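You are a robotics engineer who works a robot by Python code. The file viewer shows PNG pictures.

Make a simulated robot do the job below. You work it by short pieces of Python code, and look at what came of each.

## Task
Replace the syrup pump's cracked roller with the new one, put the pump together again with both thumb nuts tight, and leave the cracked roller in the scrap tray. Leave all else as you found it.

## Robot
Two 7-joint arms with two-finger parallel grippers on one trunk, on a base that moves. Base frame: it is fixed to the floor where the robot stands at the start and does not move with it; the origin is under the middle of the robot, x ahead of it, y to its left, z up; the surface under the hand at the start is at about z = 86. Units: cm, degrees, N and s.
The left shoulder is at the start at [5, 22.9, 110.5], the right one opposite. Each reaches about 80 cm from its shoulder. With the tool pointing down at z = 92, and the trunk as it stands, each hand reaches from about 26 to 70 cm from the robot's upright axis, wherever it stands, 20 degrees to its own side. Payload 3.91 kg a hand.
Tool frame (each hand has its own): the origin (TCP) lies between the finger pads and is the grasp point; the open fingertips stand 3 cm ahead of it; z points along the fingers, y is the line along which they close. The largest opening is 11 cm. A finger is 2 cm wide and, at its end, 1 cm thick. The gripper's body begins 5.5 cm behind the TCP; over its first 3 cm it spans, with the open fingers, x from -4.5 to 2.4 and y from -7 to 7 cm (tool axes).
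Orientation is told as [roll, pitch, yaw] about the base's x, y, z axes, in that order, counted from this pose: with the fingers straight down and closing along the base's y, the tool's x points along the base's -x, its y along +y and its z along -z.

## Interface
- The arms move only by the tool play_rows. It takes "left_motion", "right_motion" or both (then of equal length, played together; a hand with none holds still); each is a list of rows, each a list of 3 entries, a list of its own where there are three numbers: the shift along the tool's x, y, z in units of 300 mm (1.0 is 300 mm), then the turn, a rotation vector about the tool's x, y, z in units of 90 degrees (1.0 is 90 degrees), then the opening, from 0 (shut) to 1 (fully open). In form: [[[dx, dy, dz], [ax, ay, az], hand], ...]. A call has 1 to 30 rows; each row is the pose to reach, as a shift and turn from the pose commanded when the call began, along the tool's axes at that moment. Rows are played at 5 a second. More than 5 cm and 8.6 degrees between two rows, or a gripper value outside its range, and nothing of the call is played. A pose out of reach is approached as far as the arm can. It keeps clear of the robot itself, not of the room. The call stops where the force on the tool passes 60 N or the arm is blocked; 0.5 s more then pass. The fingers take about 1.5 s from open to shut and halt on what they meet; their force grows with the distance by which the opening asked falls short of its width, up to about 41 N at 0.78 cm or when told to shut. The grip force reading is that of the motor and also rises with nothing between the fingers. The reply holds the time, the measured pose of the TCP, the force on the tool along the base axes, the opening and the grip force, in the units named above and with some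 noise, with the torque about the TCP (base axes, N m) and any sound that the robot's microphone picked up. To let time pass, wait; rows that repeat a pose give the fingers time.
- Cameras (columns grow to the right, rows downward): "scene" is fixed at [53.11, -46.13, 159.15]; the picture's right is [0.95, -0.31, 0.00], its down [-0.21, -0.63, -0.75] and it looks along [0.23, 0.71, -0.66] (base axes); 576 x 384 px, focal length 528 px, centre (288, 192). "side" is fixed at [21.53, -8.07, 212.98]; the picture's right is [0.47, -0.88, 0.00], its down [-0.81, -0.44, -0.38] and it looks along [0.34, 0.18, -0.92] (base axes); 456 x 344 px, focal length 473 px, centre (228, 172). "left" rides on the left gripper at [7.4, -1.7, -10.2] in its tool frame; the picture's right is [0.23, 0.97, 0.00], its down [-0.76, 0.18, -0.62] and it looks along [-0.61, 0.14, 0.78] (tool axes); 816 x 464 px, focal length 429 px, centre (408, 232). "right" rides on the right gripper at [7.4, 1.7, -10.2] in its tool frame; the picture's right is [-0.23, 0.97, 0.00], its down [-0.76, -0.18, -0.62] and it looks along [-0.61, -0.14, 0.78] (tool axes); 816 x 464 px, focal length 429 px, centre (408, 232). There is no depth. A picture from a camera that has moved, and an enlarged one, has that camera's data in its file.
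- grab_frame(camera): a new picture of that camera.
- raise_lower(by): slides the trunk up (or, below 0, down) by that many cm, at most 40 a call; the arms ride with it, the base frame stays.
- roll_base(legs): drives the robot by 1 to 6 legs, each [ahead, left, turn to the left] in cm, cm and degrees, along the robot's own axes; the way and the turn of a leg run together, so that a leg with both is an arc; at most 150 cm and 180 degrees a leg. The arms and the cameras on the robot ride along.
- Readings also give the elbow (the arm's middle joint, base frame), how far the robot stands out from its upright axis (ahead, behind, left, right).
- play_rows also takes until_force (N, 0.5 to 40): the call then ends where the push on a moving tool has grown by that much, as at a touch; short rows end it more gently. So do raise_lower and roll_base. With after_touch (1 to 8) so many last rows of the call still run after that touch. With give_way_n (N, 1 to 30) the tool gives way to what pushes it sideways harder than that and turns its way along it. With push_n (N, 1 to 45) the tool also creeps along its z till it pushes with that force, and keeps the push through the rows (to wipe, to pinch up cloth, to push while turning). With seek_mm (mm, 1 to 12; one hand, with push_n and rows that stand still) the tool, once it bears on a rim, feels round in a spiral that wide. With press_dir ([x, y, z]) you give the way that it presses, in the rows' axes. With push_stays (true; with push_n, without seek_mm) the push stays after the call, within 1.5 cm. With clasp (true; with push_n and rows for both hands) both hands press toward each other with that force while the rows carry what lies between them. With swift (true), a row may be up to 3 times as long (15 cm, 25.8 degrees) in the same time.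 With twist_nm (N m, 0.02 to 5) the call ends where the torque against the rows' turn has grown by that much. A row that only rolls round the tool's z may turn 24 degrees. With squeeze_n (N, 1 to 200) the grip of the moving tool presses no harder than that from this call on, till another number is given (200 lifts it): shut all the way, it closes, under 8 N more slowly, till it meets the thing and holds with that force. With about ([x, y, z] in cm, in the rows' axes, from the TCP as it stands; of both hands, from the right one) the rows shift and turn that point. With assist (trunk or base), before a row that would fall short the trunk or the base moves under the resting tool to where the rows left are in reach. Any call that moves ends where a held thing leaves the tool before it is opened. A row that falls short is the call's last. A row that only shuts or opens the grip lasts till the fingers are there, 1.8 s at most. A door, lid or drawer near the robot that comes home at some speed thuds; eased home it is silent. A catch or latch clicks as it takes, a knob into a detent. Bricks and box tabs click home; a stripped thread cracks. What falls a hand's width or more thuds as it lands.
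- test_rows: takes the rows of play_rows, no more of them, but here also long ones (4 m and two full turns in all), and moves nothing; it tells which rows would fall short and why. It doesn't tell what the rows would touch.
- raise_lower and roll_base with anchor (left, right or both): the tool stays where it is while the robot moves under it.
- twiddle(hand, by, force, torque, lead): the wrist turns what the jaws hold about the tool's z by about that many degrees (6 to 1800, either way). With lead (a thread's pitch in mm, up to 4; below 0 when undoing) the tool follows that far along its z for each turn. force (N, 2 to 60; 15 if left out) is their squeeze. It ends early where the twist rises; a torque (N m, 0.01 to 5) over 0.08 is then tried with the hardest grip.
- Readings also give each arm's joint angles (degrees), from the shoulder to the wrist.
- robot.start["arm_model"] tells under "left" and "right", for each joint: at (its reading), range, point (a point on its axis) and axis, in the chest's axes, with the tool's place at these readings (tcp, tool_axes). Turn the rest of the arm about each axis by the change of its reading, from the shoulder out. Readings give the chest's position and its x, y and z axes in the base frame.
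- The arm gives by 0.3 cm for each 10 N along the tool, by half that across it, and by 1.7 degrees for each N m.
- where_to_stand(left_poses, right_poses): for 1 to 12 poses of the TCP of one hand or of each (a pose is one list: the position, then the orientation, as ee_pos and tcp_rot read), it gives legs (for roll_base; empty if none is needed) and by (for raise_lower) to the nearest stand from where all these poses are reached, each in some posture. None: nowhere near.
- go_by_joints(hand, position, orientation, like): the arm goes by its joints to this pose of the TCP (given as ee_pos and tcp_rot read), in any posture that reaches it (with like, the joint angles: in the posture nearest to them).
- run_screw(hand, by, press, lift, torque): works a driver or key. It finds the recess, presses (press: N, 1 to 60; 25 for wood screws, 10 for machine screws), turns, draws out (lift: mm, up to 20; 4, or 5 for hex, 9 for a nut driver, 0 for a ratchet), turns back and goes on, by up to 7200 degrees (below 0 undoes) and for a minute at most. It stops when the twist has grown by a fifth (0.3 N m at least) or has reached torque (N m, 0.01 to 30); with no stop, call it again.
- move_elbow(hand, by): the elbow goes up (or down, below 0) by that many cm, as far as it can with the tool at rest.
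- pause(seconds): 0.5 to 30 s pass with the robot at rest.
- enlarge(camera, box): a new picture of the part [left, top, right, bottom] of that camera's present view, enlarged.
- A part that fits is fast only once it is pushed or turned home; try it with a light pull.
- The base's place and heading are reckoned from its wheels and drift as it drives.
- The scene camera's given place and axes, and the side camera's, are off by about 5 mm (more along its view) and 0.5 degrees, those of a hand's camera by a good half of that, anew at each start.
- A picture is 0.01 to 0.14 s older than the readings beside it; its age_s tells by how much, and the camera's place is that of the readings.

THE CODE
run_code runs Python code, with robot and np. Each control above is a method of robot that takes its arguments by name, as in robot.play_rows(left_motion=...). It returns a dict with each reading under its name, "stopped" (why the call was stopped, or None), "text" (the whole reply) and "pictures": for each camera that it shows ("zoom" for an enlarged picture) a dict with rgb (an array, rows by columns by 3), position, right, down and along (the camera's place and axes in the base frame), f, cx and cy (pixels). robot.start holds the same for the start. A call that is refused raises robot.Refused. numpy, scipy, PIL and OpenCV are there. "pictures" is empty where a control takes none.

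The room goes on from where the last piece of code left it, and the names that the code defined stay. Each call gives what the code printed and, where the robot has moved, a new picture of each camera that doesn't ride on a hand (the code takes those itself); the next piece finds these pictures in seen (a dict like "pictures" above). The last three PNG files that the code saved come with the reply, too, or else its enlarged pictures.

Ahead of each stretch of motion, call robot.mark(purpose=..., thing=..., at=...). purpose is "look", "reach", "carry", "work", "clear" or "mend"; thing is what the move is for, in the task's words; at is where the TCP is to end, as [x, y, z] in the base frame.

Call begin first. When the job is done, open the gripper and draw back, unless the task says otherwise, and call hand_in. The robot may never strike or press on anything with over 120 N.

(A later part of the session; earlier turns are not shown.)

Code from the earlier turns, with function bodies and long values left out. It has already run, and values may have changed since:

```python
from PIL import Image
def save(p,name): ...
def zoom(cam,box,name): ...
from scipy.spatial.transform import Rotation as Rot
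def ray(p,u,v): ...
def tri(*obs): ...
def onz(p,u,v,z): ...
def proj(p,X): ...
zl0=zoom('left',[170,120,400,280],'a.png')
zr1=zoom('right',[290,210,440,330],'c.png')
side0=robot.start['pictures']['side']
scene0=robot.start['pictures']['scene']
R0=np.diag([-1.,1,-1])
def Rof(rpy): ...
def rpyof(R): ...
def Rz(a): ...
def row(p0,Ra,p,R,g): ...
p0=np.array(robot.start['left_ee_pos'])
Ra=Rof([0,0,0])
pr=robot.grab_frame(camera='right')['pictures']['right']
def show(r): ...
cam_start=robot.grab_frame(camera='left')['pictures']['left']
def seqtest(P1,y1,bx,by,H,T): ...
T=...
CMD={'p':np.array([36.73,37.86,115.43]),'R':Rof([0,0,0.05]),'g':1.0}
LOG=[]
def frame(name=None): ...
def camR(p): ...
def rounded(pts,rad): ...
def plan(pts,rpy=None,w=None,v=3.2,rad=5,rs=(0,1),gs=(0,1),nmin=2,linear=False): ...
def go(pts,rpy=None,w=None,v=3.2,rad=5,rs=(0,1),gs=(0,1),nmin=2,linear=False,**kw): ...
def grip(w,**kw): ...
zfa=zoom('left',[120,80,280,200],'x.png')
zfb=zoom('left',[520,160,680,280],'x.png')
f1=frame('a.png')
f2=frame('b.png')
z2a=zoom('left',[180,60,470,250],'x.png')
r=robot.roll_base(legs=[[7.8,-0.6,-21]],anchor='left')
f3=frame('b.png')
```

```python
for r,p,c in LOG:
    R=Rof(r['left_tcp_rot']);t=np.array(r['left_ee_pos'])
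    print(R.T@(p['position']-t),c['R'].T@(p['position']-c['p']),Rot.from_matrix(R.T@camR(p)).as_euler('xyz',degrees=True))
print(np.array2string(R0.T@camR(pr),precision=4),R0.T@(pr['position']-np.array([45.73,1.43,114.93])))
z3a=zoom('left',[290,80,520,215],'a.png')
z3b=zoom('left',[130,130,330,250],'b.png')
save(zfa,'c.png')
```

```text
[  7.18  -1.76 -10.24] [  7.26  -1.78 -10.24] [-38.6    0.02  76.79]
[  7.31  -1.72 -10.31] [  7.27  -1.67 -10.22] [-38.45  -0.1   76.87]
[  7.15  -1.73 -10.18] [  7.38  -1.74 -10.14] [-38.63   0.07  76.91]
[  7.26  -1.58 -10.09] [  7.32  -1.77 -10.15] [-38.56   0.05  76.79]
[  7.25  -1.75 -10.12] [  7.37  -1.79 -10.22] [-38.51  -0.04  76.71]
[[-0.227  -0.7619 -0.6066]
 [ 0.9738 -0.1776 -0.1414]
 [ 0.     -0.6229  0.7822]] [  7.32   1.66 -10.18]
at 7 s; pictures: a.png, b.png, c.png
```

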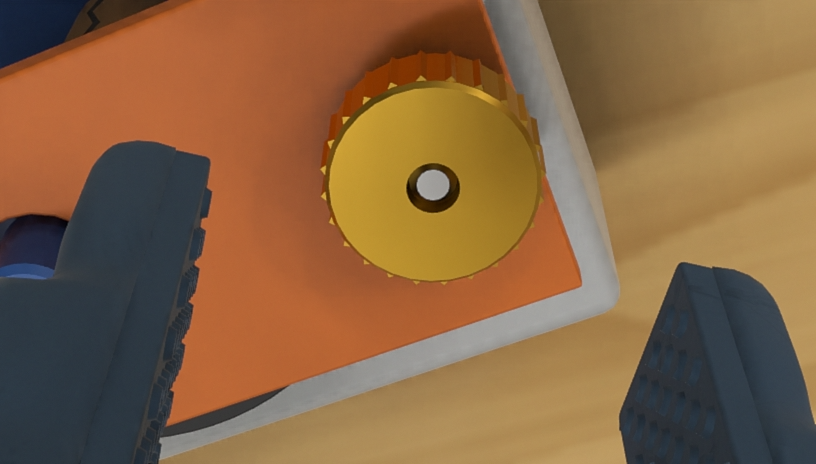

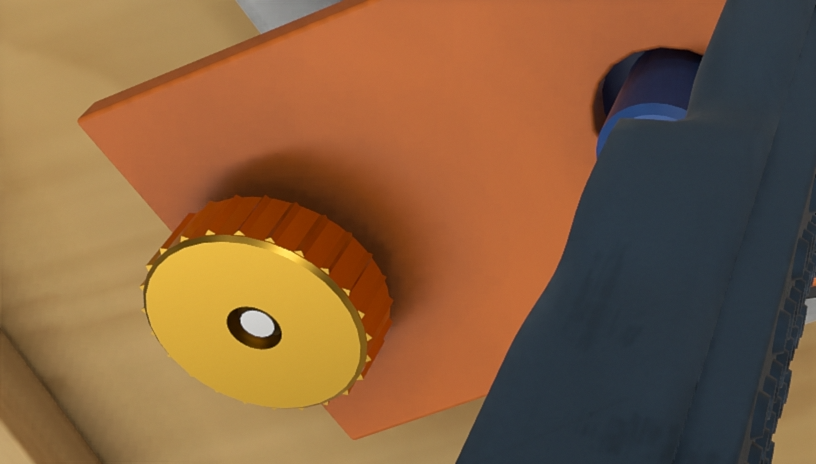

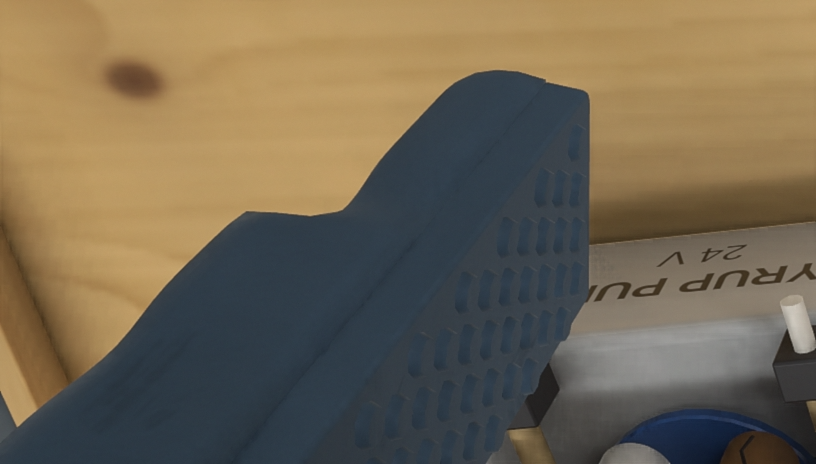

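```python
from scipy.optimize import least_squares
TC=np.array([7.36,-1.716,-10.2])
RC=np.array([[0.227,-0.7619,-0.6066],[0.9738,0.1776,0.1414],[0,-0.6229,0.7822]]);U,_,Vt=np.linalg.svd(RC);RC=U@Vt
def toolpose(p):
    M=camR(p);U,_,Vt=np.linalg.svd(M);R=U@Vt@RC.T
    return p['position']-R@TC,R
CAL=np.zeros(6)
def corr(p,cal=None,tool=False):
    cal=CAL if cal is None else cal
    t,R=(np.zeros(3),np.eye(3)) if tool else toolpose(p)
    Rc=R@RC@Rot.from_rotvec(cal[3:6],degrees=True).as_matrix()
    q=dict(p);q.update(position=t+R@(TC+cal[:3]),right=Rc[:,0],down=Rc[:,1],along=Rc[:,2]);return q
FO=[(zfb,1,1,11.0,293,57),(zfb,-1,1,11.0,202,225),(zfa,1,-1,11.0,590,93),(zfa,-1,-1,11.0,590,293),(z3a,1,1,4.56,681,262),(z3a,-1,1,4.56,619,425),(z3a,1,-1,4.56,211,158)]
for p,sx,sy,w,u,v in FO:
    print(sx,sy,w,onz(corr(p,tool=True),u,v,3.0))
OB={'nutL':[(zl0,544.5,355.5),(z2a,612,210),(z3a,433,187.5)],
'nutR':[(zl0,170.5,387.5),(z2a,171.5,367),(z3b,254,327.5)],
'pFL':[(zl0,574,249),(z2a,619,49)],
'pFR':[(z2a,81,261),(z3b,78,121)],
'pBR':[(zl0,187,425),(z2a,216,427),(z3b,354,440)],
'pBL':[(zl0,608,390),(z2a,700,264),(z3a,582,286)]}
def bundle(OB):
    global CAL
    names=list(OB);X0=np.array([tri(*OB[n])[0] for n in names])
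    def res(x):
        cal=x[:6];hx,tz,dw=x[6:9];X=x[9:].reshape(-1,3)
        e=list(cal[:3]/.25)+list(cal[3:]/.3)+[(hx-1)/.05,(tz-3)/.05,dw/.04]
        for p,sx,sy,w,u,v in FO:
            e+=list((proj(corr(p,cal,True),[sx*hx,sy*(w/2+dw),tz])-[u,v])/p['f']*15/.02)
        for n,Xi in zip(names,X):
            for p,u,v in OB[n]:
                e+=list((proj(corr(p,cal),Xi)-[u,v])/p['f']*np.linalg.norm(Xi-p['position'])/.06)
        return np.array(e)
    s=least_squares(res,np.r_[CAL,1,3,0,X0.ravel()]);CAL=s.x[:6]
    sd=np.sqrt(np.diag(np.linalg.inv(s.jac.T@s.jac)))
    print('cal',s.x[:9],'sd',sd[:9],'cost',s.cost,len(s.fun),np.abs(s.fun).max())
    return dict(zip(names,s.x[9:].reshape(-1,3)))
PT=bundle(OB)
for k,v in PT.items():print(k,v)
print(np.linalg.norm(PT['nutL']-PT['nutR']),toolpose(f3)[0],rpyof(toolpose(f3)[1]))
c=corr(z3a);print('nut dia',np.linalg.norm(onz(c,321,180,PT['nutL'][2])-onz(c,546,190,PT['nutL'][2])))
```

```text
1 1 11.0 [0.97 5.7  3.  ]
-1 1 11.0 [-1.01  5.7   3.  ]
1 -1 11.0 [ 1.03 -5.49  3.  ]
-1 -1 11.0 [-0.87 -5.49  3.  ]
1 1 4.56 [0.98 2.48 3.  ]
-1 1 4.56 [-1.06  2.49  3.  ]
1 -1 4.56 [ 1.01 -2.27  3.  ]
cal [-0.12 -0.08 -0.    0.37  0.09 -0.38  0.98  3.    0.08] sd [0.05 0.04 0.07 0.16 0.11 0.09 0.01 0.05 0.02] cost 13.196342253906684 55 2.916265622535442
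nutL [54.06 35.09 97.25]
nutR [58.02 24.22 97.25]
pFL [51.03 35.32 95.85]
pFR [56.1  21.82 95.3 ]
pBR [61.06 24.05 95.77]
pBL [56.34 37.18 95.69]
11.5744644970124 [ 53.52  35.06 103.98] [ -0.05   0.31 -14.83]
nut dia 2.7887848138497877
at 7 s; pictures: none, as the robot has not moved
```

```python
def sync():
    t,R=toolpose(frame());CMD['p']=t;CMD['R']=R
def where():
    t,R=toolpose(frame());print('true tcp',t,rpyof(R),'tip',t+R@[0,0,3],'| cmd',CMD['p'],rpyof(CMD['R']));return t,R
from PIL import ImageDraw
def overlay(p,name,circles=(),pts=(),tool=False,hand=True):
    c=corr(p,tool=tool) if hand else p
    im=Image.fromarray(np.asarray(p['rgb']).astype(np.uint8));d=ImageDraw.Draw(im)
    for X,rad,col in circles:
        a=np.linspace(0,2*np.pi,73);Q=proj(c,np.array(X)+rad*np.c_[np.cos(a),np.sin(a),0*a])
        d.line([tuple(q) for q in Q],fill=col)
    for X,col in pts:
        u,v=proj(c,X);d.line([u-5,v,u+5,v],fill=col);d.line([u,v-5,u,v+5],fill=col)
    im.save(name)
sync()
robot.mark(purpose='reach',thing='left thumb nut',at=[54.06,35.09,99.35])
r=go([[54.06,35.09,102],[54.06,35.09,99.35]],[0,0,-15],w=4.0,v=1.6)
where()
z4=zoom('left',[290,80,520,215],'x.png')
overlay(z4,'a.png',[(PT['nutL'],1.35,'red'),(PT['nutL'],.33,'red')])
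zz=zoom('scene',[120,140,216,204],'b.png')
zz=zoom('side',[110,140,186,198],'c.png')
```

```text
t=8.3 | stopped=None | ee_pos=[54.13, 35.12, 99.41] | tcp_rot=[-0.1, -0.1, -14.9] | force=[0.5, 0.7, 0.0] | ft_torque=[-0.01, 0.02, 0.01] | grip_width=4.12 | grip_force=0.1 | joint angles=[0.5, 85.0, 18.1, 104.4, 89.8, -109.1, 15.9] | elbow=[28.81, 48.06, 108.68]
true tcp [54.1  35.07 99.37] [ -0.21  -0.11 -14.85] tip [54.11 35.06 96.37] | cmd [54.06 35.09 99.35] [  0.   0. -15.]
at 8 s; pictures: scene, side, a.png, b.png, c.png
```

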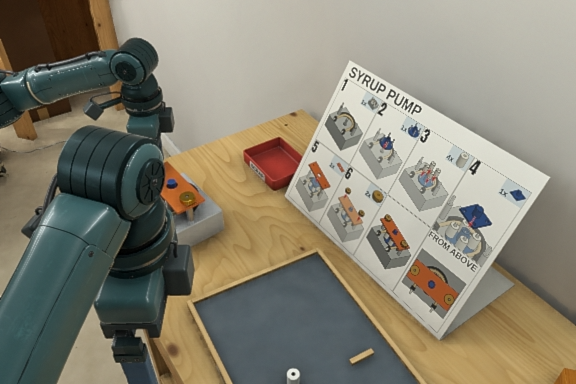

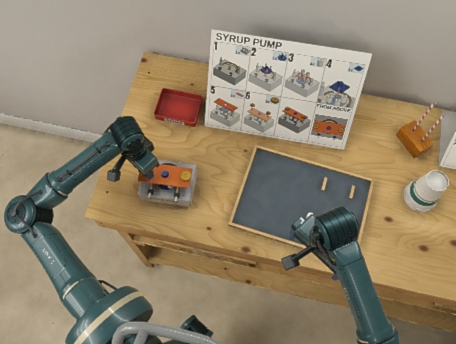

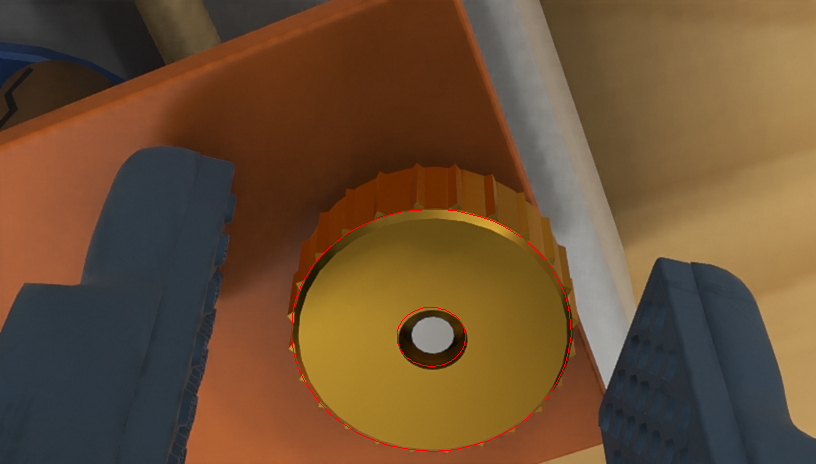

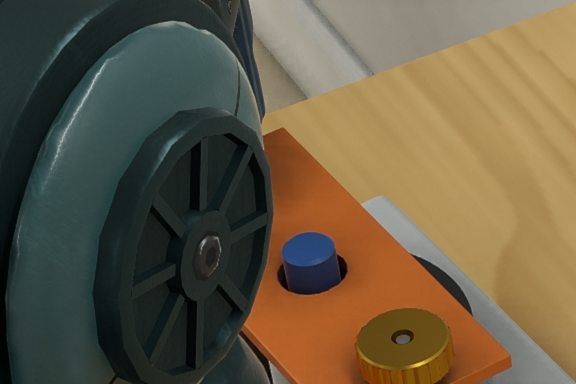

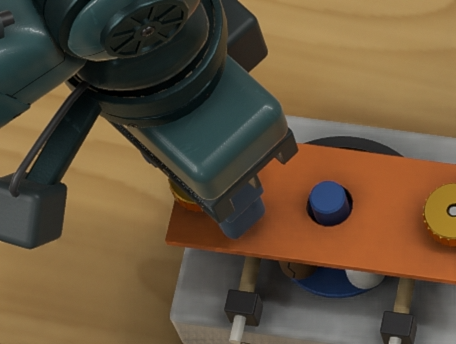

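```python
OB['nutL'].append((z4,432.5,339))
robot.mark(purpose='work',thing='left thumb nut',at=[54.06,35.09,99.5])
r=robot.twiddle(hand='left',by=-360,force=20,torque=1.0,lead=-1.5);print(r['text'])
where()
z5=zoom('left',[290,80,520,215],'x.png')
overlay(z5,'a.png',[(PT['nutL'],1.35,'red'),(PT['nutL'],.33,'red')],[(PT['pBL'],'lime'),(PT['pFL'],'lime')])
f=frame('b.png')
```

```text
t: 26.4
left_ee_pos: [53.95, 35.11, 99.56]
left_tcp_rot: [0.1, -0.2, -14.9]
left_force: [-0.2, 0.2, 0.8]
left_mean force: [0.05, -0.26, -1.48]
left_ft_torque: [0.0, -0.01, -0.02]
left_grip_width: 4.12
left_grip_force: 0.1
left_joint angles: [6.5, 83.3, 14.1, 104.5, 88.3, -111.5, 15.9]
left_elbow: [28.75, 47.77, 107.35]
right_ee_pos: [50.19, -13.68, 114.98]
right_tcp_rot: [0.0, 0.0, -17.3]
right_force: [0.5, 0.0, -0.1]
right_mean force: [-0.58, -0.13, 0.25]
right_ft_torque: [-0.03, 0.01, -0.02]
right_grip_width: 11.0
right_grip_force: 0.2
right_joint angles: [108.8, 4.1, -71.7, 67.7, -78.9, 114.6, -110.9]
right_elbow: [31.85, -33.98, 121.19]
trunk travel left (down, up): [-32.5, 17.8]
robot x, y, heading: [6.03, -1.45, -17.0]
stands out: [50.2, 29.5, 59.5, 30.1]
chest position: [6.22, -1.55, 110.38]
chest axes: [[0.9554, -0.2954, 0.0], [0.2954, 0.9554, -0.0001], [0.0, 0.0, 1.0]]
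fingers rolled: -360.0
strokes: 4
true tcp [54.18 35.14 99.59] [  0.15  -0.22 -14.96] tip [54.19 35.15 96.59] | cmd [54.06 35.09 99.35] [  0.   0. -15.]
at 26 s; pictures: scene, side, x.png, a.png, b.png
```

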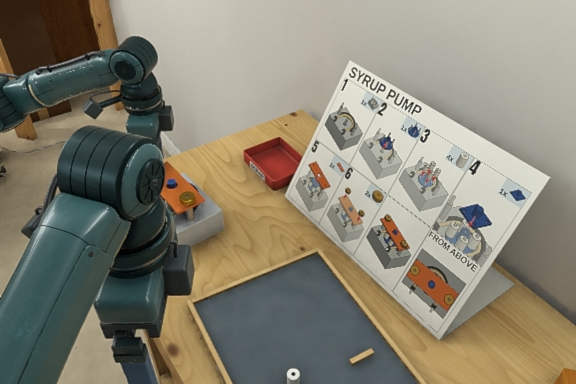

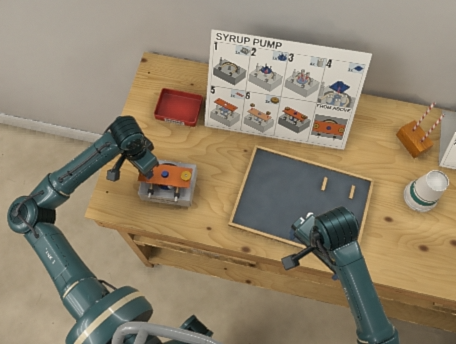

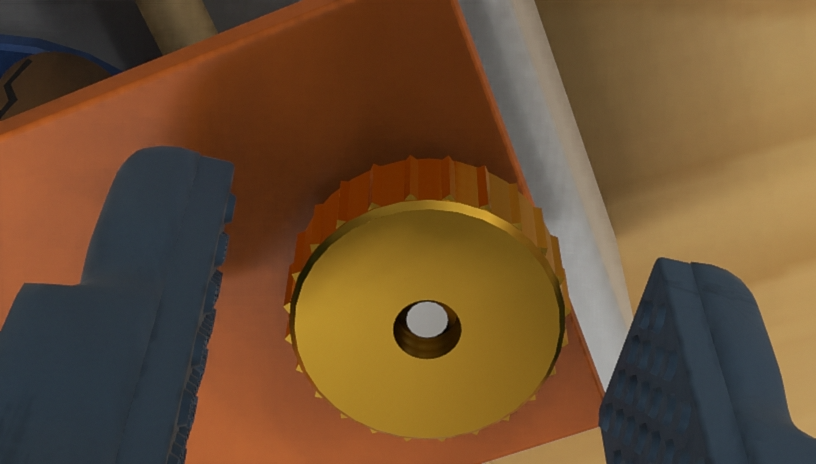

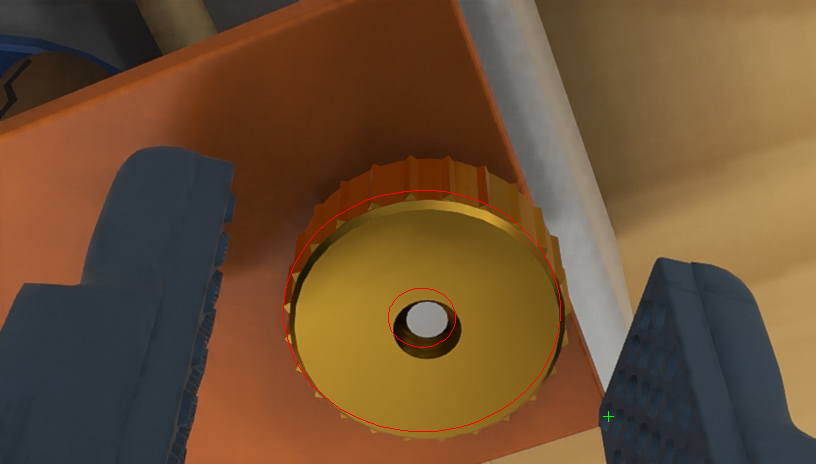

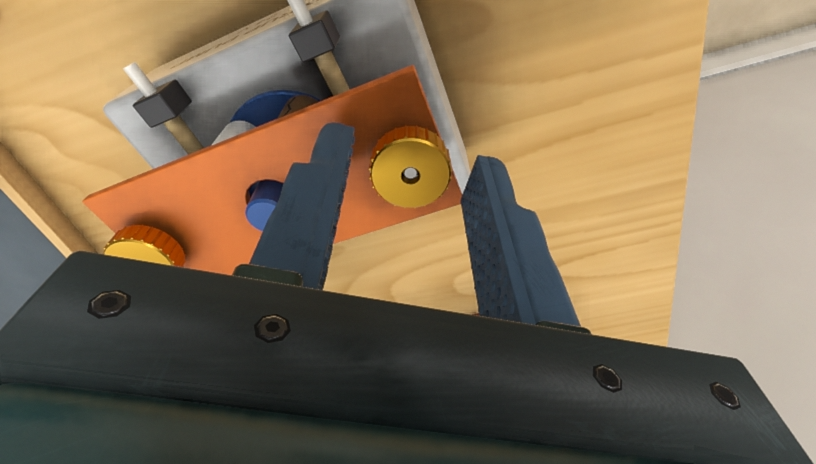

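```python
def brief(r):
    show(r);print([l for l in r['text'].split('\n') if not l.startswith(('right_','left_','t:','trunk','robot x','stands','chest'))],r.get('left_mean force'))
robot.mark(purpose='work',thing='left thumb nut',at=[54.06,35.09,100.2])
r=robot.twiddle(hand='left',by=-1800,force=15,lead=-1.25);brief(r)
where()
z6=zoom('left',[290,80,520,215],'x.png')
overlay(z6,'x.png',[(PT['nutL'],1.35,'red'),(PT['nutL'],.33,'red')],[(PT['pBL'],'lime'),(PT['pFL'],'lime')])
f=frame('b.png')
```

```text
t=75.8 | stopped=it has come off its thread and is still held | ee_pos=[54.05, 35.07, 100.35] | tcp_rot=[0.4, -0.9, 116.3] | force=[0.0, 0.2, -0.2] | ft_torque=[0.03, 0.01, -0.01] | grip_width=2.64 | grip_force=12.5 | joint angles=[11.1, 85.8, 8.2, 103.7, 90.3, -110.7, 147.4] | elbow=[29.18, 47.66, 109.37]
['fingers rolled: -1210.0', 'strokes: 8', 'stopped: it has come off its thread and is still held'] None
true tcp [ 54.13  35.06 100.53] [  0.35  -0.97 116.28] tip [54.09 35.09 97.53] | cmd [54.06 35.09 99.35] [  0.   0. -15.]
at 76 s; pictures: scene, side, x.png, b.png
```

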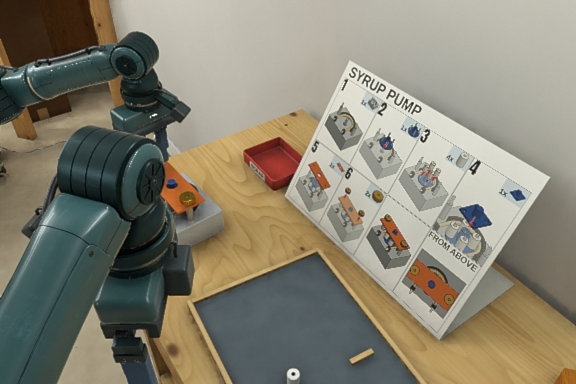

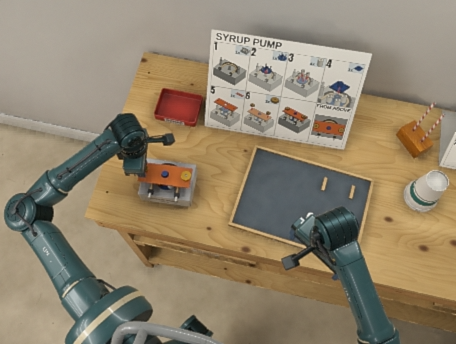

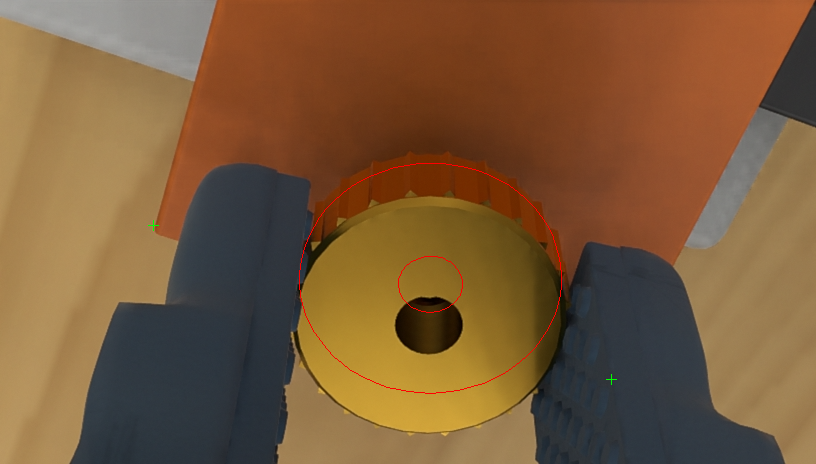

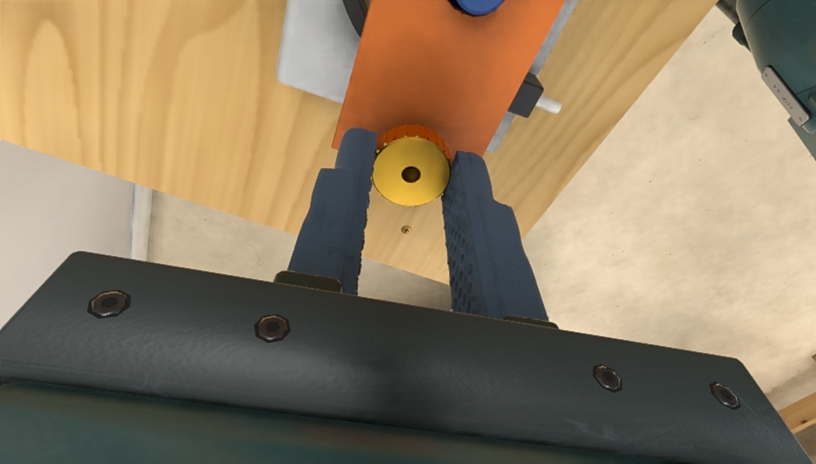

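```python
def onaxis(p,u,v,x=0):
    o,d=ray(corr(p,tool=True),u,v);return o+d*(x-o[0])/d[0]
print('nut top in tool',onaxis(z6,429,325))
OB['pBL'].append((z6,156,233))
sync();CMD['g']=0
robot.mark(purpose='carry',thing='left thumb nut',at=[70.5,6,90.5])
r=go([CMD['p']+[0,0,3.2]],[0,0,116.3],v=1.2,squeeze_n=15)
z7=zoom('left',[290,60,520,215],'a.png');f7=frame()
if r['left_grip_width']>2.4 and not r['stopped']:
    r=robot.roll_base(legs=[[6.7,-0.5,-18]]);print(r['text']);where();f8=frame('b.png')
```

```text
nut top in tool [0.   0.01 2.44]
t=77.1 | stopped=None | ee_pos=[53.98, 35.09, 103.64] | tcp_rot=[0.1, 0.0, 116.3] | force=[-0.6, 0.3, -0.2] | ft_torque=[0.02, -0.03, 0.01] | grip_width=2.64 | grip_force=12.5 | joint angles=[11.1, 99.1, 3.6, 101.6, 102.1, -102.6, 145.9] | elbow=[27.73, 47.67, 115.78]
t: 78.7
left_ee_pos: [68.88, 15.09, 103.61]
left_tcp_rot: [0.2, 0.2, 98.4]
left_force: [-0.3, 0.1, -0.4]
left_ft_torque: [0.02, -0.02, -0.02]
left_grip_width: 2.64
left_grip_force: 12.5
left_joint angles: [11.9, 98.6, 3.1, 101.8, 101.7, -102.9, 146.0]
left_elbow: [47.75, 35.53, 115.53]
right_ee_pos: [50.15, -30.17, 114.87]
right_tcp_rot: [0.0, 0.0, -35.1]
right_force: [-0.6, -1.2, 0.5]
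right_ft_torque: [0.0, -0.01, -0.02]
right_grip_width: 11.0
right_grip_force: 0.1
right_joint angles: [108.7, 4.1, -71.7, 67.8, -78.9, 114.6, -110.9]
right_elbow: [26.59, -43.55, 120.95]
trunk travel left (down, up): [-32.6, 17.7]
robot x, y, heading: [12.07, -4.61, -35.1]
stands out: [50.2, 29.5, 59.4, 30.1]
chest position: [12.06, -4.93, 110.56]
chest axes: [[0.8179, -0.5754, -0.0003], [0.5754, 0.8179, -0.0001], [0.0003, -0.0001, 1.0]]
true tcp [ 68.8   15.09 103.7 ] [ 0.16  0.09 98.4 ] tip [ 68.79  15.08 100.7 ] | cmd [ 54.13  35.06 103.73] [  0.    0.  116.3]
at 79 s; pictures: scene, side, a.png, b.png
```

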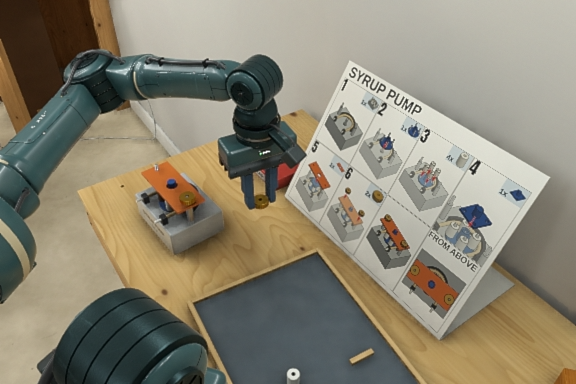

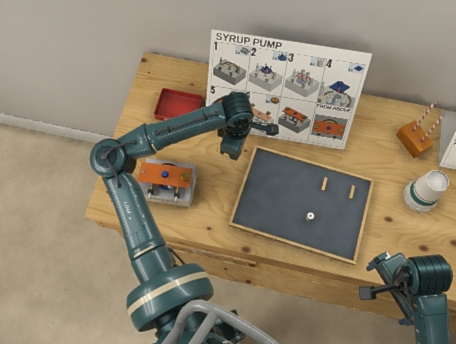

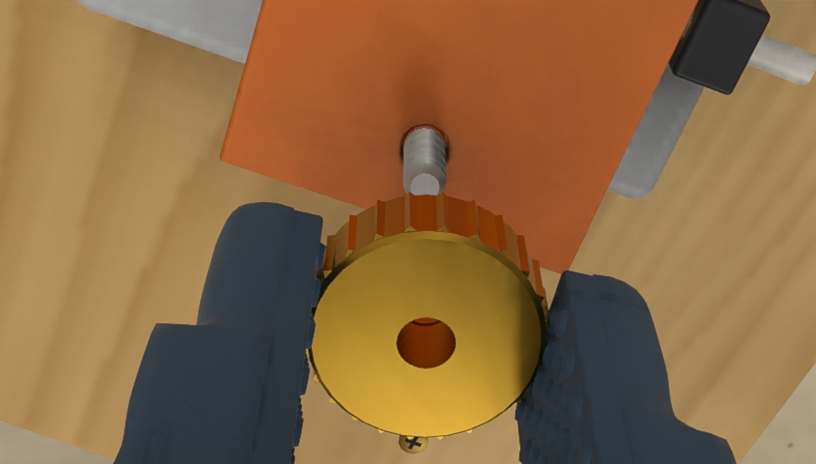

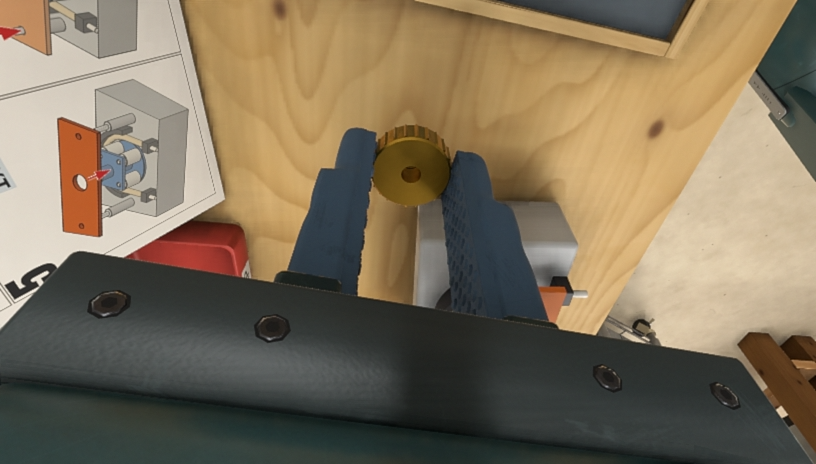

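```python
zz=zoom('scene',[215,165,311,229],'a.png')
zc_p2=zoom('scene',[120,145,240,265],'b.png')
print('mat NL',tri((corr(f8),668,55),(corr(f1),62,92)),tri((scene0,189,303),(side0,229,223)))
print('roller bottom?',[ (z,onz(zr1,382,78,z)) for z in (86.5,87,87.5)],[(z,onz(zr1,376,130.5,z)) for z in (89,89.5)])
c=corr(z7)
print('stud top',[onz(c,424,186,z) for z in (97.1,97.2)],'hole',[onz(c,425,146,z) for z in (95.5,95.7,95.9)])
```

```text
mat NL (array([54.24,  9.39, 86.92]), [0.0, 0.0]) (array([54.06,  9.14, 88.49]), [0.14, 0.14])
roller bottom? [(86.5, array([66.8 , -9.38, 86.5 ])), (87, array([66.43, -9.22, 87.  ])), (87.5, array([66.06, -9.06, 87.5 ]))] [(89, array([66.74, -9.31, 89.  ])), (89.5, array([66.35, -9.14, 89.5 ]))]
stud top [array([54.12, 35.  , 97.1 ]), array([54.15, 34.97, 97.2 ])] hole [array([54.05, 35.04, 95.5 ]), array([54.11, 34.98, 95.7 ]), array([54.16, 34.92, 95.9 ])]
at 79 s; pictures: a.png, b.png
```

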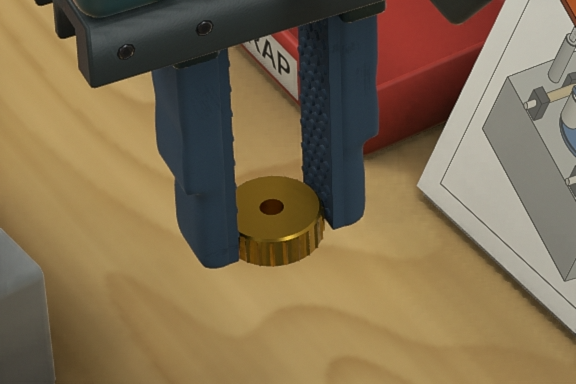

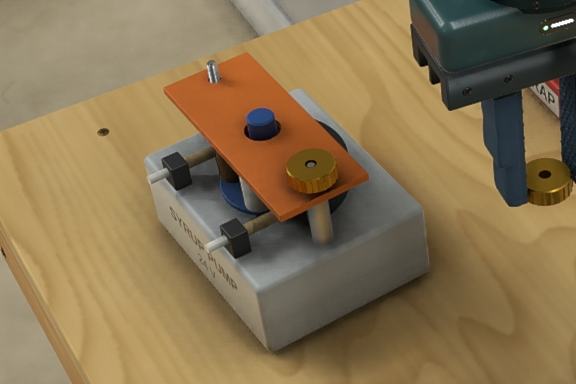

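```python
sync()
robot.mark(purpose='carry',thing='left thumb nut',at=[70.5,6,90.3])
r=go([[70.5,6,96],[70.5,6,91.7]],[0,0,50],v=3.0)
r=go([[70.5,6,89.5]],v=.3,linear=True,until_force=3)
where();z9=zoom('left',[290,60,520,215],'a.png')
zz=zoom('scene',[255,250,351,314],'b.png')
```

```text
t=81.0 | stopped=None | ee_pos=[70.48, 6.07, 91.67] | tcp_rot=[0.2, -0.1, 50.0] | force=[0.7, -0.8, -1.0] | ft_torque=[0.0, 0.05, 0.0] | grip_width=2.64 | grip_force=12.3 | joint angles=[-35.5, 114.5, 20.6, 101.8, 106.9, -69.9, 105.7] | elbow=[53.08, 28.25, 120.52]
t=82.8 | stopped=stopped in row 6 (left hand): the force on the tool changed by as much as was asked; the commanded pose now lies on the row's line, as far along as the tool got | ee_pos=[70.4, 5.89, 90.6] | tcp_rot=[0.2, 0.0, 50.2] | force=[0.5, -0.4, 0.1] | ft_torque=[0.04, -0.01, 0.01] | grip_width=2.64 | grip_force=12.3 | joint angles=[-37.2, 114.8, 20.4, 101.9, 106.4, -68.1, 106.1] | elbow=[53.21, 27.95, 120.18]
true tcp [70.54  5.82 90.58] [ 0.2  -0.14 50.16] tip [70.53  5.83 87.58] | cmd [70.5  6.  89.5] [ 0.  0. 50.]
at 83 s; pictures: scene, side, a.png, b.png
```

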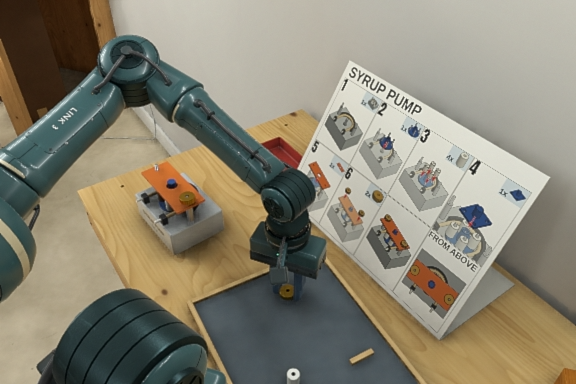

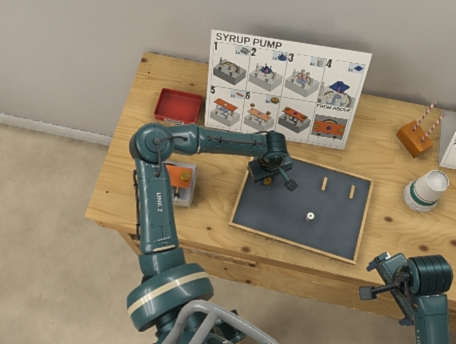

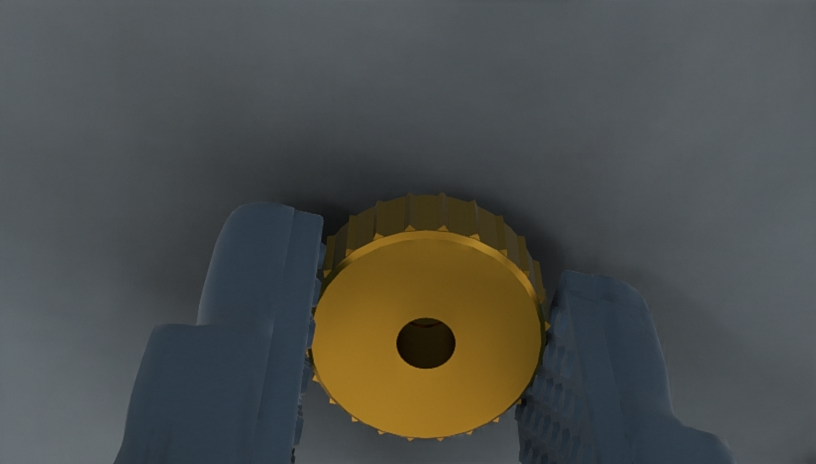

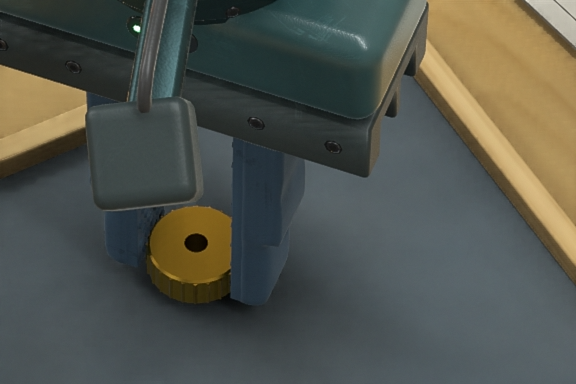

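```python
CMD['p']=np.array([70.5,6,90.58]);NUTL_SET=dict(CMD)
robot.mark(purpose='clear',thing='left thumb nut',at=[70.5,6,96])
r=grip(4.1);z10=zoom('left',[290,60,520,215],'a.png')
robot.mark(purpose='reach',thing='right thumb nut',at=[58.02,24.22,99.35])
r=go([[70.5,6,104],[58.02,24.22,104.5],[58.02,24.22,102]],[0,0,-15],v=3.8,rad=7,rs=(.1,.9))
where();z11=zoom('left',[290,60,520,215],'b.png');overlay(z11,'b.png',[(PT['nutR'],1.35,'red'),(PT['nutR'],.33,'red')],[(PT['pBR'],'lime'),(PT['pFR'],'lime')])
f11=frame('c.png')
```

```text
t=83.3 | stopped=None | ee_pos=[70.44, 6.0, 90.62] | tcp_rot=[0.2, 0.0, 50.2] | force=[0.7, 0.1, 0.9] | ft_torque=[0.05, -0.01, 0.0] | grip_width=4.1 | grip_force=0.0 | joint angles=[-37.0, 114.6, 20.3, 102.1, 106.3, -68.2, 106.3] | elbow=[53.55, 28.15, 120.39]
t=87.6 | stopped=None | ee_pos=[58.0, 24.38, 101.78] | tcp_rot=[0.0, 0.0, -15.1] | force=[-0.2, -1.2, 0.1] | ft_torque=[0.02, 0.0, 0.0] | grip_width=4.1 | grip_force=0.1 | joint angles=[55.9, 128.2, -52.8, 121.5, 111.9, -87.1, 19.5] | elbow=[32.17, 39.55, 121.32]
true tcp [ 57.99  24.31 101.98] [  0.11   0.05 -15.21] tip [57.99 24.31 98.98] | cmd [ 58.02  24.22 102.  ] [  0.   0. -15.]
at 88 s; pictures: scene, side, a.png, b.png, c.png
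```

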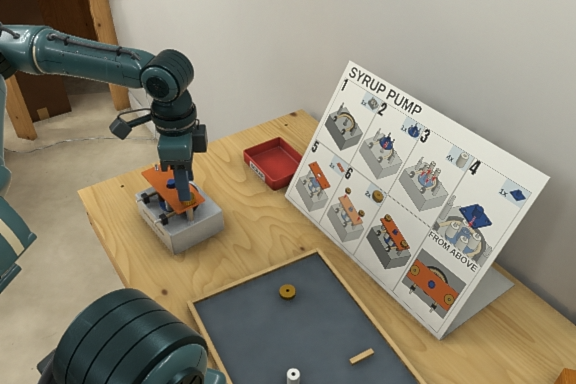

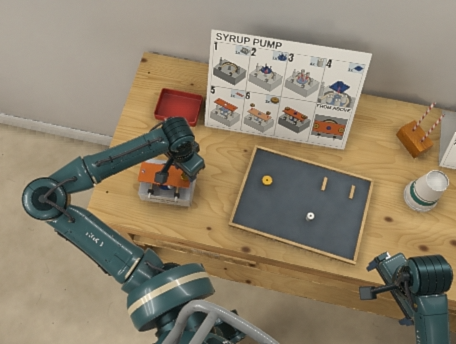

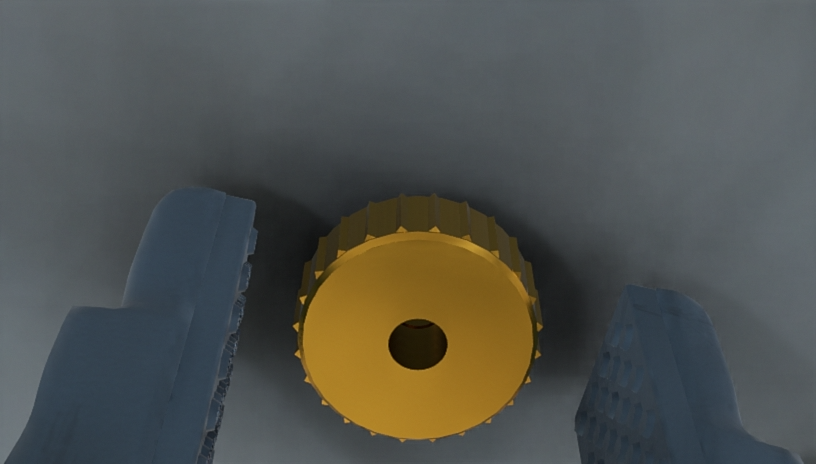

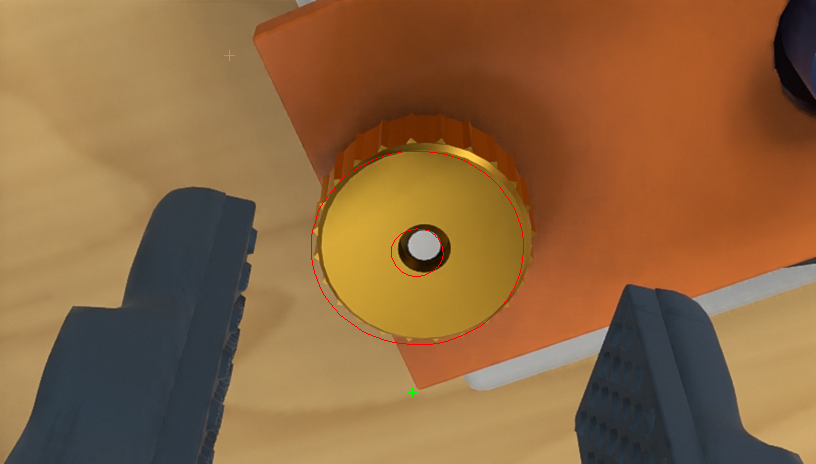

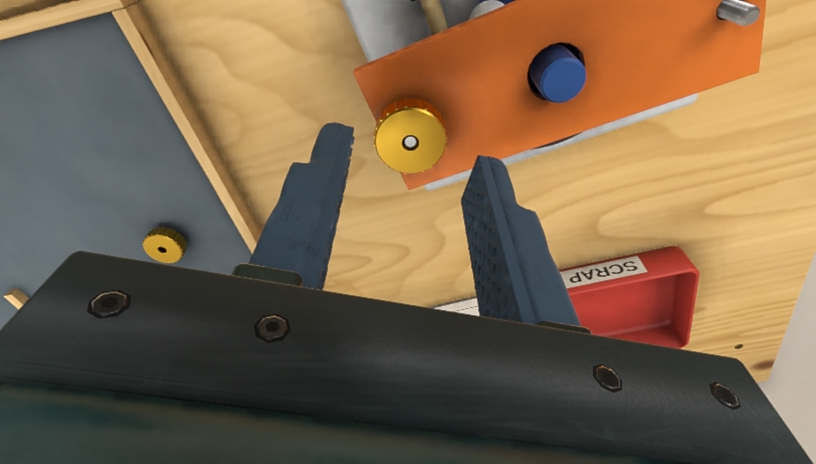

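```python
z11b=zoom('left',[500,0,780,160],'x.png');z11c=zoom('left',[430,230,720,360],'y.png')
nR=onz(corr(z11),424.5,248,97.25);print(nR,'pBR',onz(corr(z11),419,389,95.75),'pFR',onz(corr(z11),253,41,95.75),'nutL on mat',onz(corr(z10),418,344,88.14),onz(corr(f11),162,250,88.14))
robot.mark(purpose='reach',thing='right thumb nut',at=[nR[0],nR[1],99.25])
r=go([[nR[0],nR[1]-.03,99.25]],v=1.2)
where();z12=zoom('left',[290,60,520,215],'a.png')
robot.mark(purpose='work',thing='right thumb nut',at=[nR[0],nR[1],100.4])
r=robot.twiddle(hand='left',by=-1800,force=15,torque=1.0,lead=-1.25);brief(r)
where();z13=zoom('left',[290,60,520,215],'b.png');save(z11b,'c.png')
```

```text
[57.95 24.31 97.25] pBR [61.02 24.15 95.75] pFR [55.78 22.21 95.75] nutL on mat [70.46  6.03 88.14] [70.55  5.68 88.14]
t=88.8 | stopped=None | ee_pos=[57.92, 24.36, 99.21] | tcp_rot=[0.0, 0.0, -15.0] | force=[-0.3, 0.8, -0.4] | ft_torque=[-0.03, -0.02, 0.0] | grip_width=4.1 | grip_force=0.0 | joint angles=[55.9, 128.0, -57.6, 123.2, 109.2, -82.6, 19.9] | elbow=[32.34, 39.98, 121.34]
true tcp [57.94 24.26 99.19] [  0.03   0.02 -15.05] tip [57.94 24.26 96.19] | cmd [57.95 24.28 99.25] [  0.   0. -15.]
t=152.0 | stopped=it has come off its thread and is still held | ee_pos=[57.95, 24.18, 100.09] | tcp_rot=[-0.1, -0.7, 137.2] | force=[-0.6, -0.7, -1.0] | ft_torque=[-0.04, 0.03, 0.0] | grip_width=2.63 | grip_force=12.3 | joint angles=[31.2, 140.8, -50.5, 122.5, 124.2, -65.2, 162.0] | elbow=[32.4, 34.24, 131.07]
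['fingers rolled: -1590.0', 'strokes: 10', 'stopped: it has come off its thread and is still held'] None
true tcp [ 58.04  24.21 100.2 ] [ -0.09  -0.72 137.2 ] tip [58.02 24.24 97.2 ] | cmd [57.95 24.28 99.25] [  0.   0. -15.]
at 152 s; pictures: scene, side, a.png, b.png, c.png
```

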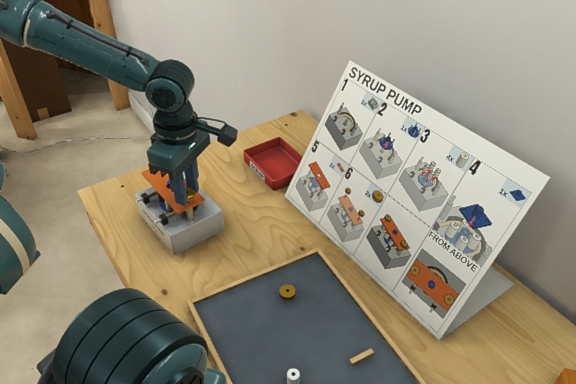

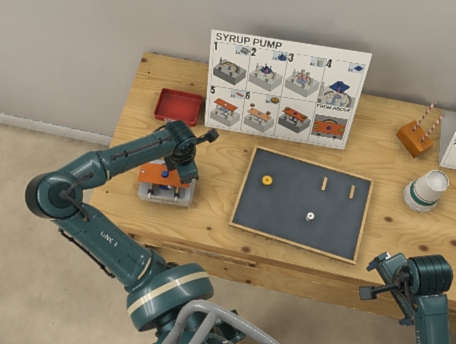

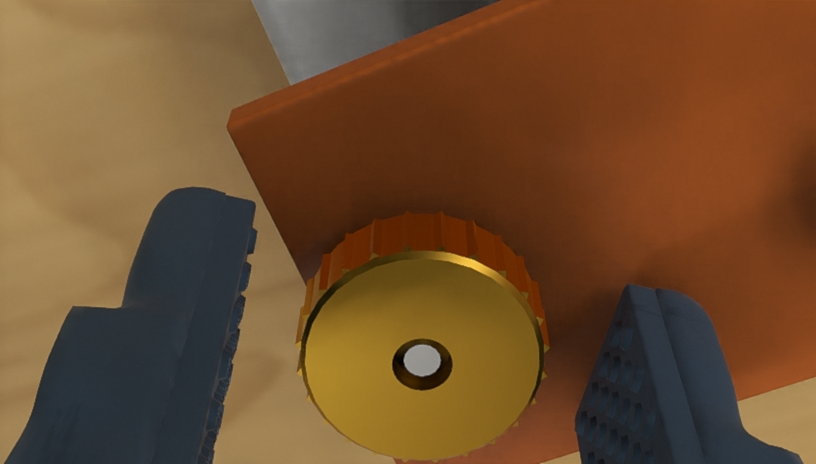

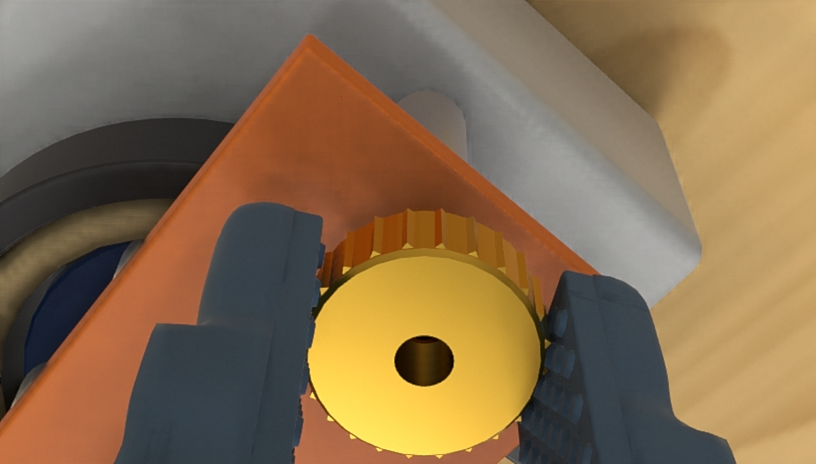

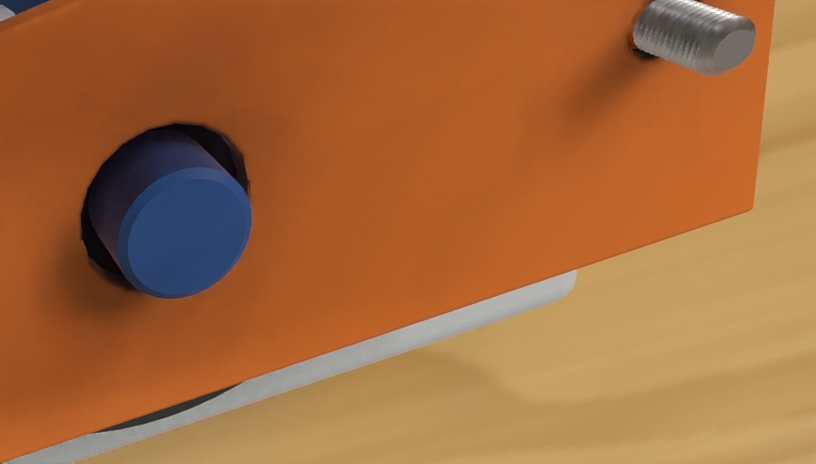

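```python
OB['nutR']+=[(z11,424.5,248),(z12,422,364.5)]
OB['pBR']+=[(z11,419,389),(z13,308,50)];OB['pFR']+=[(z11,253,41),(z12,227,127)];OB['pBL']+=[(z11b,753,209),(z7,221,159)];OB['pFL']+=[(z7,569,274)]
print('nut top in tool',onaxis(z13,424,361))
sync();CMD['g']=0;pp=CMD['p'].copy()
robot.mark(purpose='carry',thing='right thumb nut',at=[64.8,4.7,90.4])
r=go([pp+[0,0,5],[64.8,4.7,102],[64.8,4.7,91.2]],[0,0,35],v=3.2,rad=5,rs=(.08,.95),squeeze_n=15)
r=go([[64.8,4.7,89.7]],v=.3,linear=True,until_force=3)
t,R=where();z14=zoom('left',[290,60,520,215],'a.png')
```

```text
nut top in tool [ 0.   -0.02  2.04]
t=157.2 | stopped=None | ee_pos=[64.68, 4.74, 91.21] | tcp_rot=[0.1, 0.2, 35.3] | force=[0.6, 0.5, -0.5] | ft_torque=[0.02, -0.01, -0.03] | grip_width=2.63 | grip_force=12.3 | joint angles=[-26.1, 116.3, 10.7, 115.5, 105.3, -64.7, 100.9] | elbow=[51.77, 28.89, 122.16]
t=158.8 | stopped=stopped in row 6 (left hand): the force on the tool changed by as much as was asked; the commanded pose now lies on the row's line, as far along as the tool got | ee_pos=[64.7, 4.82, 90.26] | tcp_rot=[0.1, 0.2, 35.3] | force=[-0.2, -0.2, 1.5] | ft_torque=[0.0, -0.01, 0.01] | grip_width=2.63 | grip_force=12.1 | joint angles=[-27.8, 116.3, 10.7, 115.3, 104.4, -63.3, 101.1] | elbow=[51.85, 28.67, 122.15]
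true tcp [64.64  4.65 90.48] [ 0.09  0.06 35.28] tip [64.63  4.65 87.48] | cmd [64.8  4.7 89.7] [ 0.  0. 35.]
at 159 s; pictures: scene, side, a.png
```

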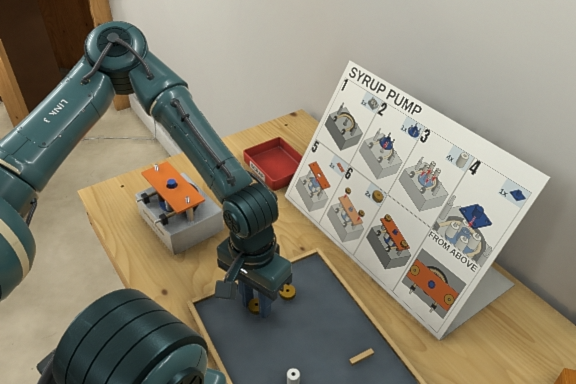

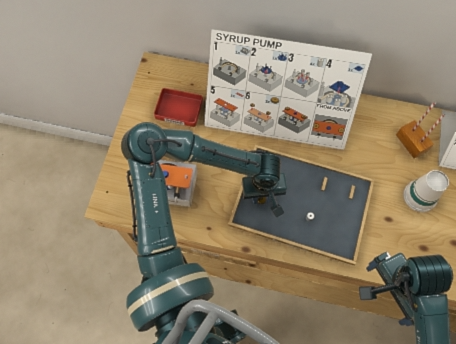

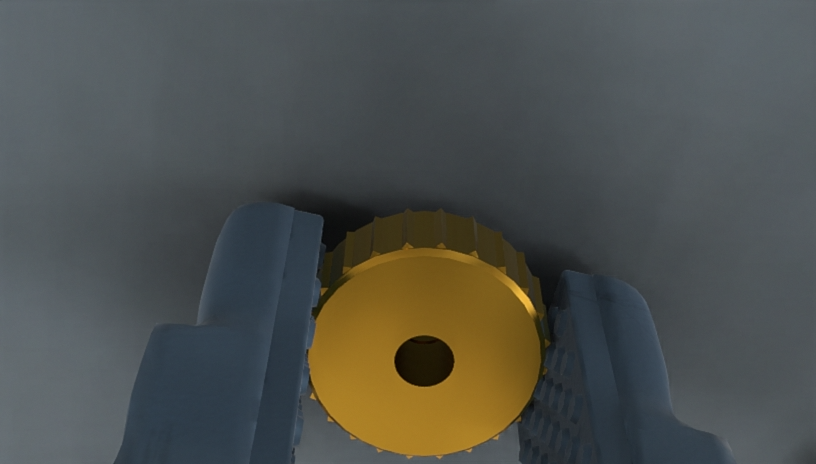

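```python
PT=bundle(OB)
for k,v in PT.items():print(k,v)
PC=(PT['nutL']+PT['nutR'])/2;print(PC,np.degrees(np.arctan2(*(PT['nutL']-PT['nutR'])[1::-1])))
c=corr(z13)
print([(z,round(np.linalg.norm((onz(c,170,118,z)-PC)[:2]),2)) for z in (91.8,92.05,92.3)],[(z,round(np.linalg.norm((onz(c,170,162,z)-PC)[:2]),2)) for z in (93.3,93.6,94,94.4)])
CMD['p']=np.array([64.8,4.7,90.35]);NUTR_SET=dict(CMD)
robot.mark(purpose='clear',thing='right thumb nut',at=[64.8,4.7,96])
r=grip(4.1);z15=zoom('left',[290,60,520,215],'a.png')
robot.mark(purpose='reach',thing='orange cover plate',at=[55.98,29.72,98])
r=go([[64.8,4.7,104],[56.02,29.72,104.5],[56.02,29.72,101.5]],[0,0,-70],w=7.6,v=3.8,rad=7,rs=(.08,.95),gs=(.2,.7))
where();f16=frame('b.png')
z16=zoom('left',[220,0,640,280],'c.png')
```

```text
cal [-0.19 -0.02  0.17  0.29 -0.07 -0.38  0.96  2.99  0.03] sd [0.03 0.03 0.06 0.1  0.07 0.08 0.01 0.05 0.01] cost 31.81631105469449 77 3.4172872467863447
nutL [54.1  35.08 97.23]
nutR [57.98 24.26 97.27]
pFL [51.1  35.25 95.77]
pFR [55.82 22.21 95.8 ]
pBR [60.95 24.12 95.89]
pBL [56.22 37.14 95.9 ]
[56.04 29.67 97.25] 109.74335160742439
[(91.8, np.float64(4.59)), (92.05, np.float64(4.69)), (92.3, np.float64(4.79))] [(93.3, np.float64(4.57)), (93.6, np.float64(4.7)), (94, np.float64(4.88)), (94.4, np.float64(5.06))]
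t=159.4 | stopped=None | ee_pos=[64.69, 4.82, 90.26] | tcp_rot=[0.1, 0.2, 35.3] | force=[-0.3, 0.1, 0.0] | ft_torque=[0.01, -0.02, 0.02] | grip_width=4.14 | grip_force=0.1 | joint angles=[-27.8, 116.3, 10.6, 115.3, 104.4, -63.3, 101.1] | elbow=[51.85, 28.67, 122.15]
t=164.8 | stopped=None | ee_pos=[56.0, 29.8, 101.45] | tcp_rot=[0.0, -0.3, -69.8] | force=[-1.0, -0.1, 0.2] | ft_torque=[-0.01, 0.03, 0.02] | grip_width=7.53 | grip_force=0.0 | joint angles=[67.3, 133.9, -63.5, 119.6, 108.4, -90.3, -45.3] | elbow=[27.88, 40.6, 119.24]
true tcp [ 56.06  29.83 101.44] [  0.12  -0.28 -69.86] tip [56.07 29.82 98.44] | cmd [ 56.02  29.72 101.5 ] [  0.   0. -70.]
at 165 s; pictures: scene, side, a.png, b.png, c.png
```

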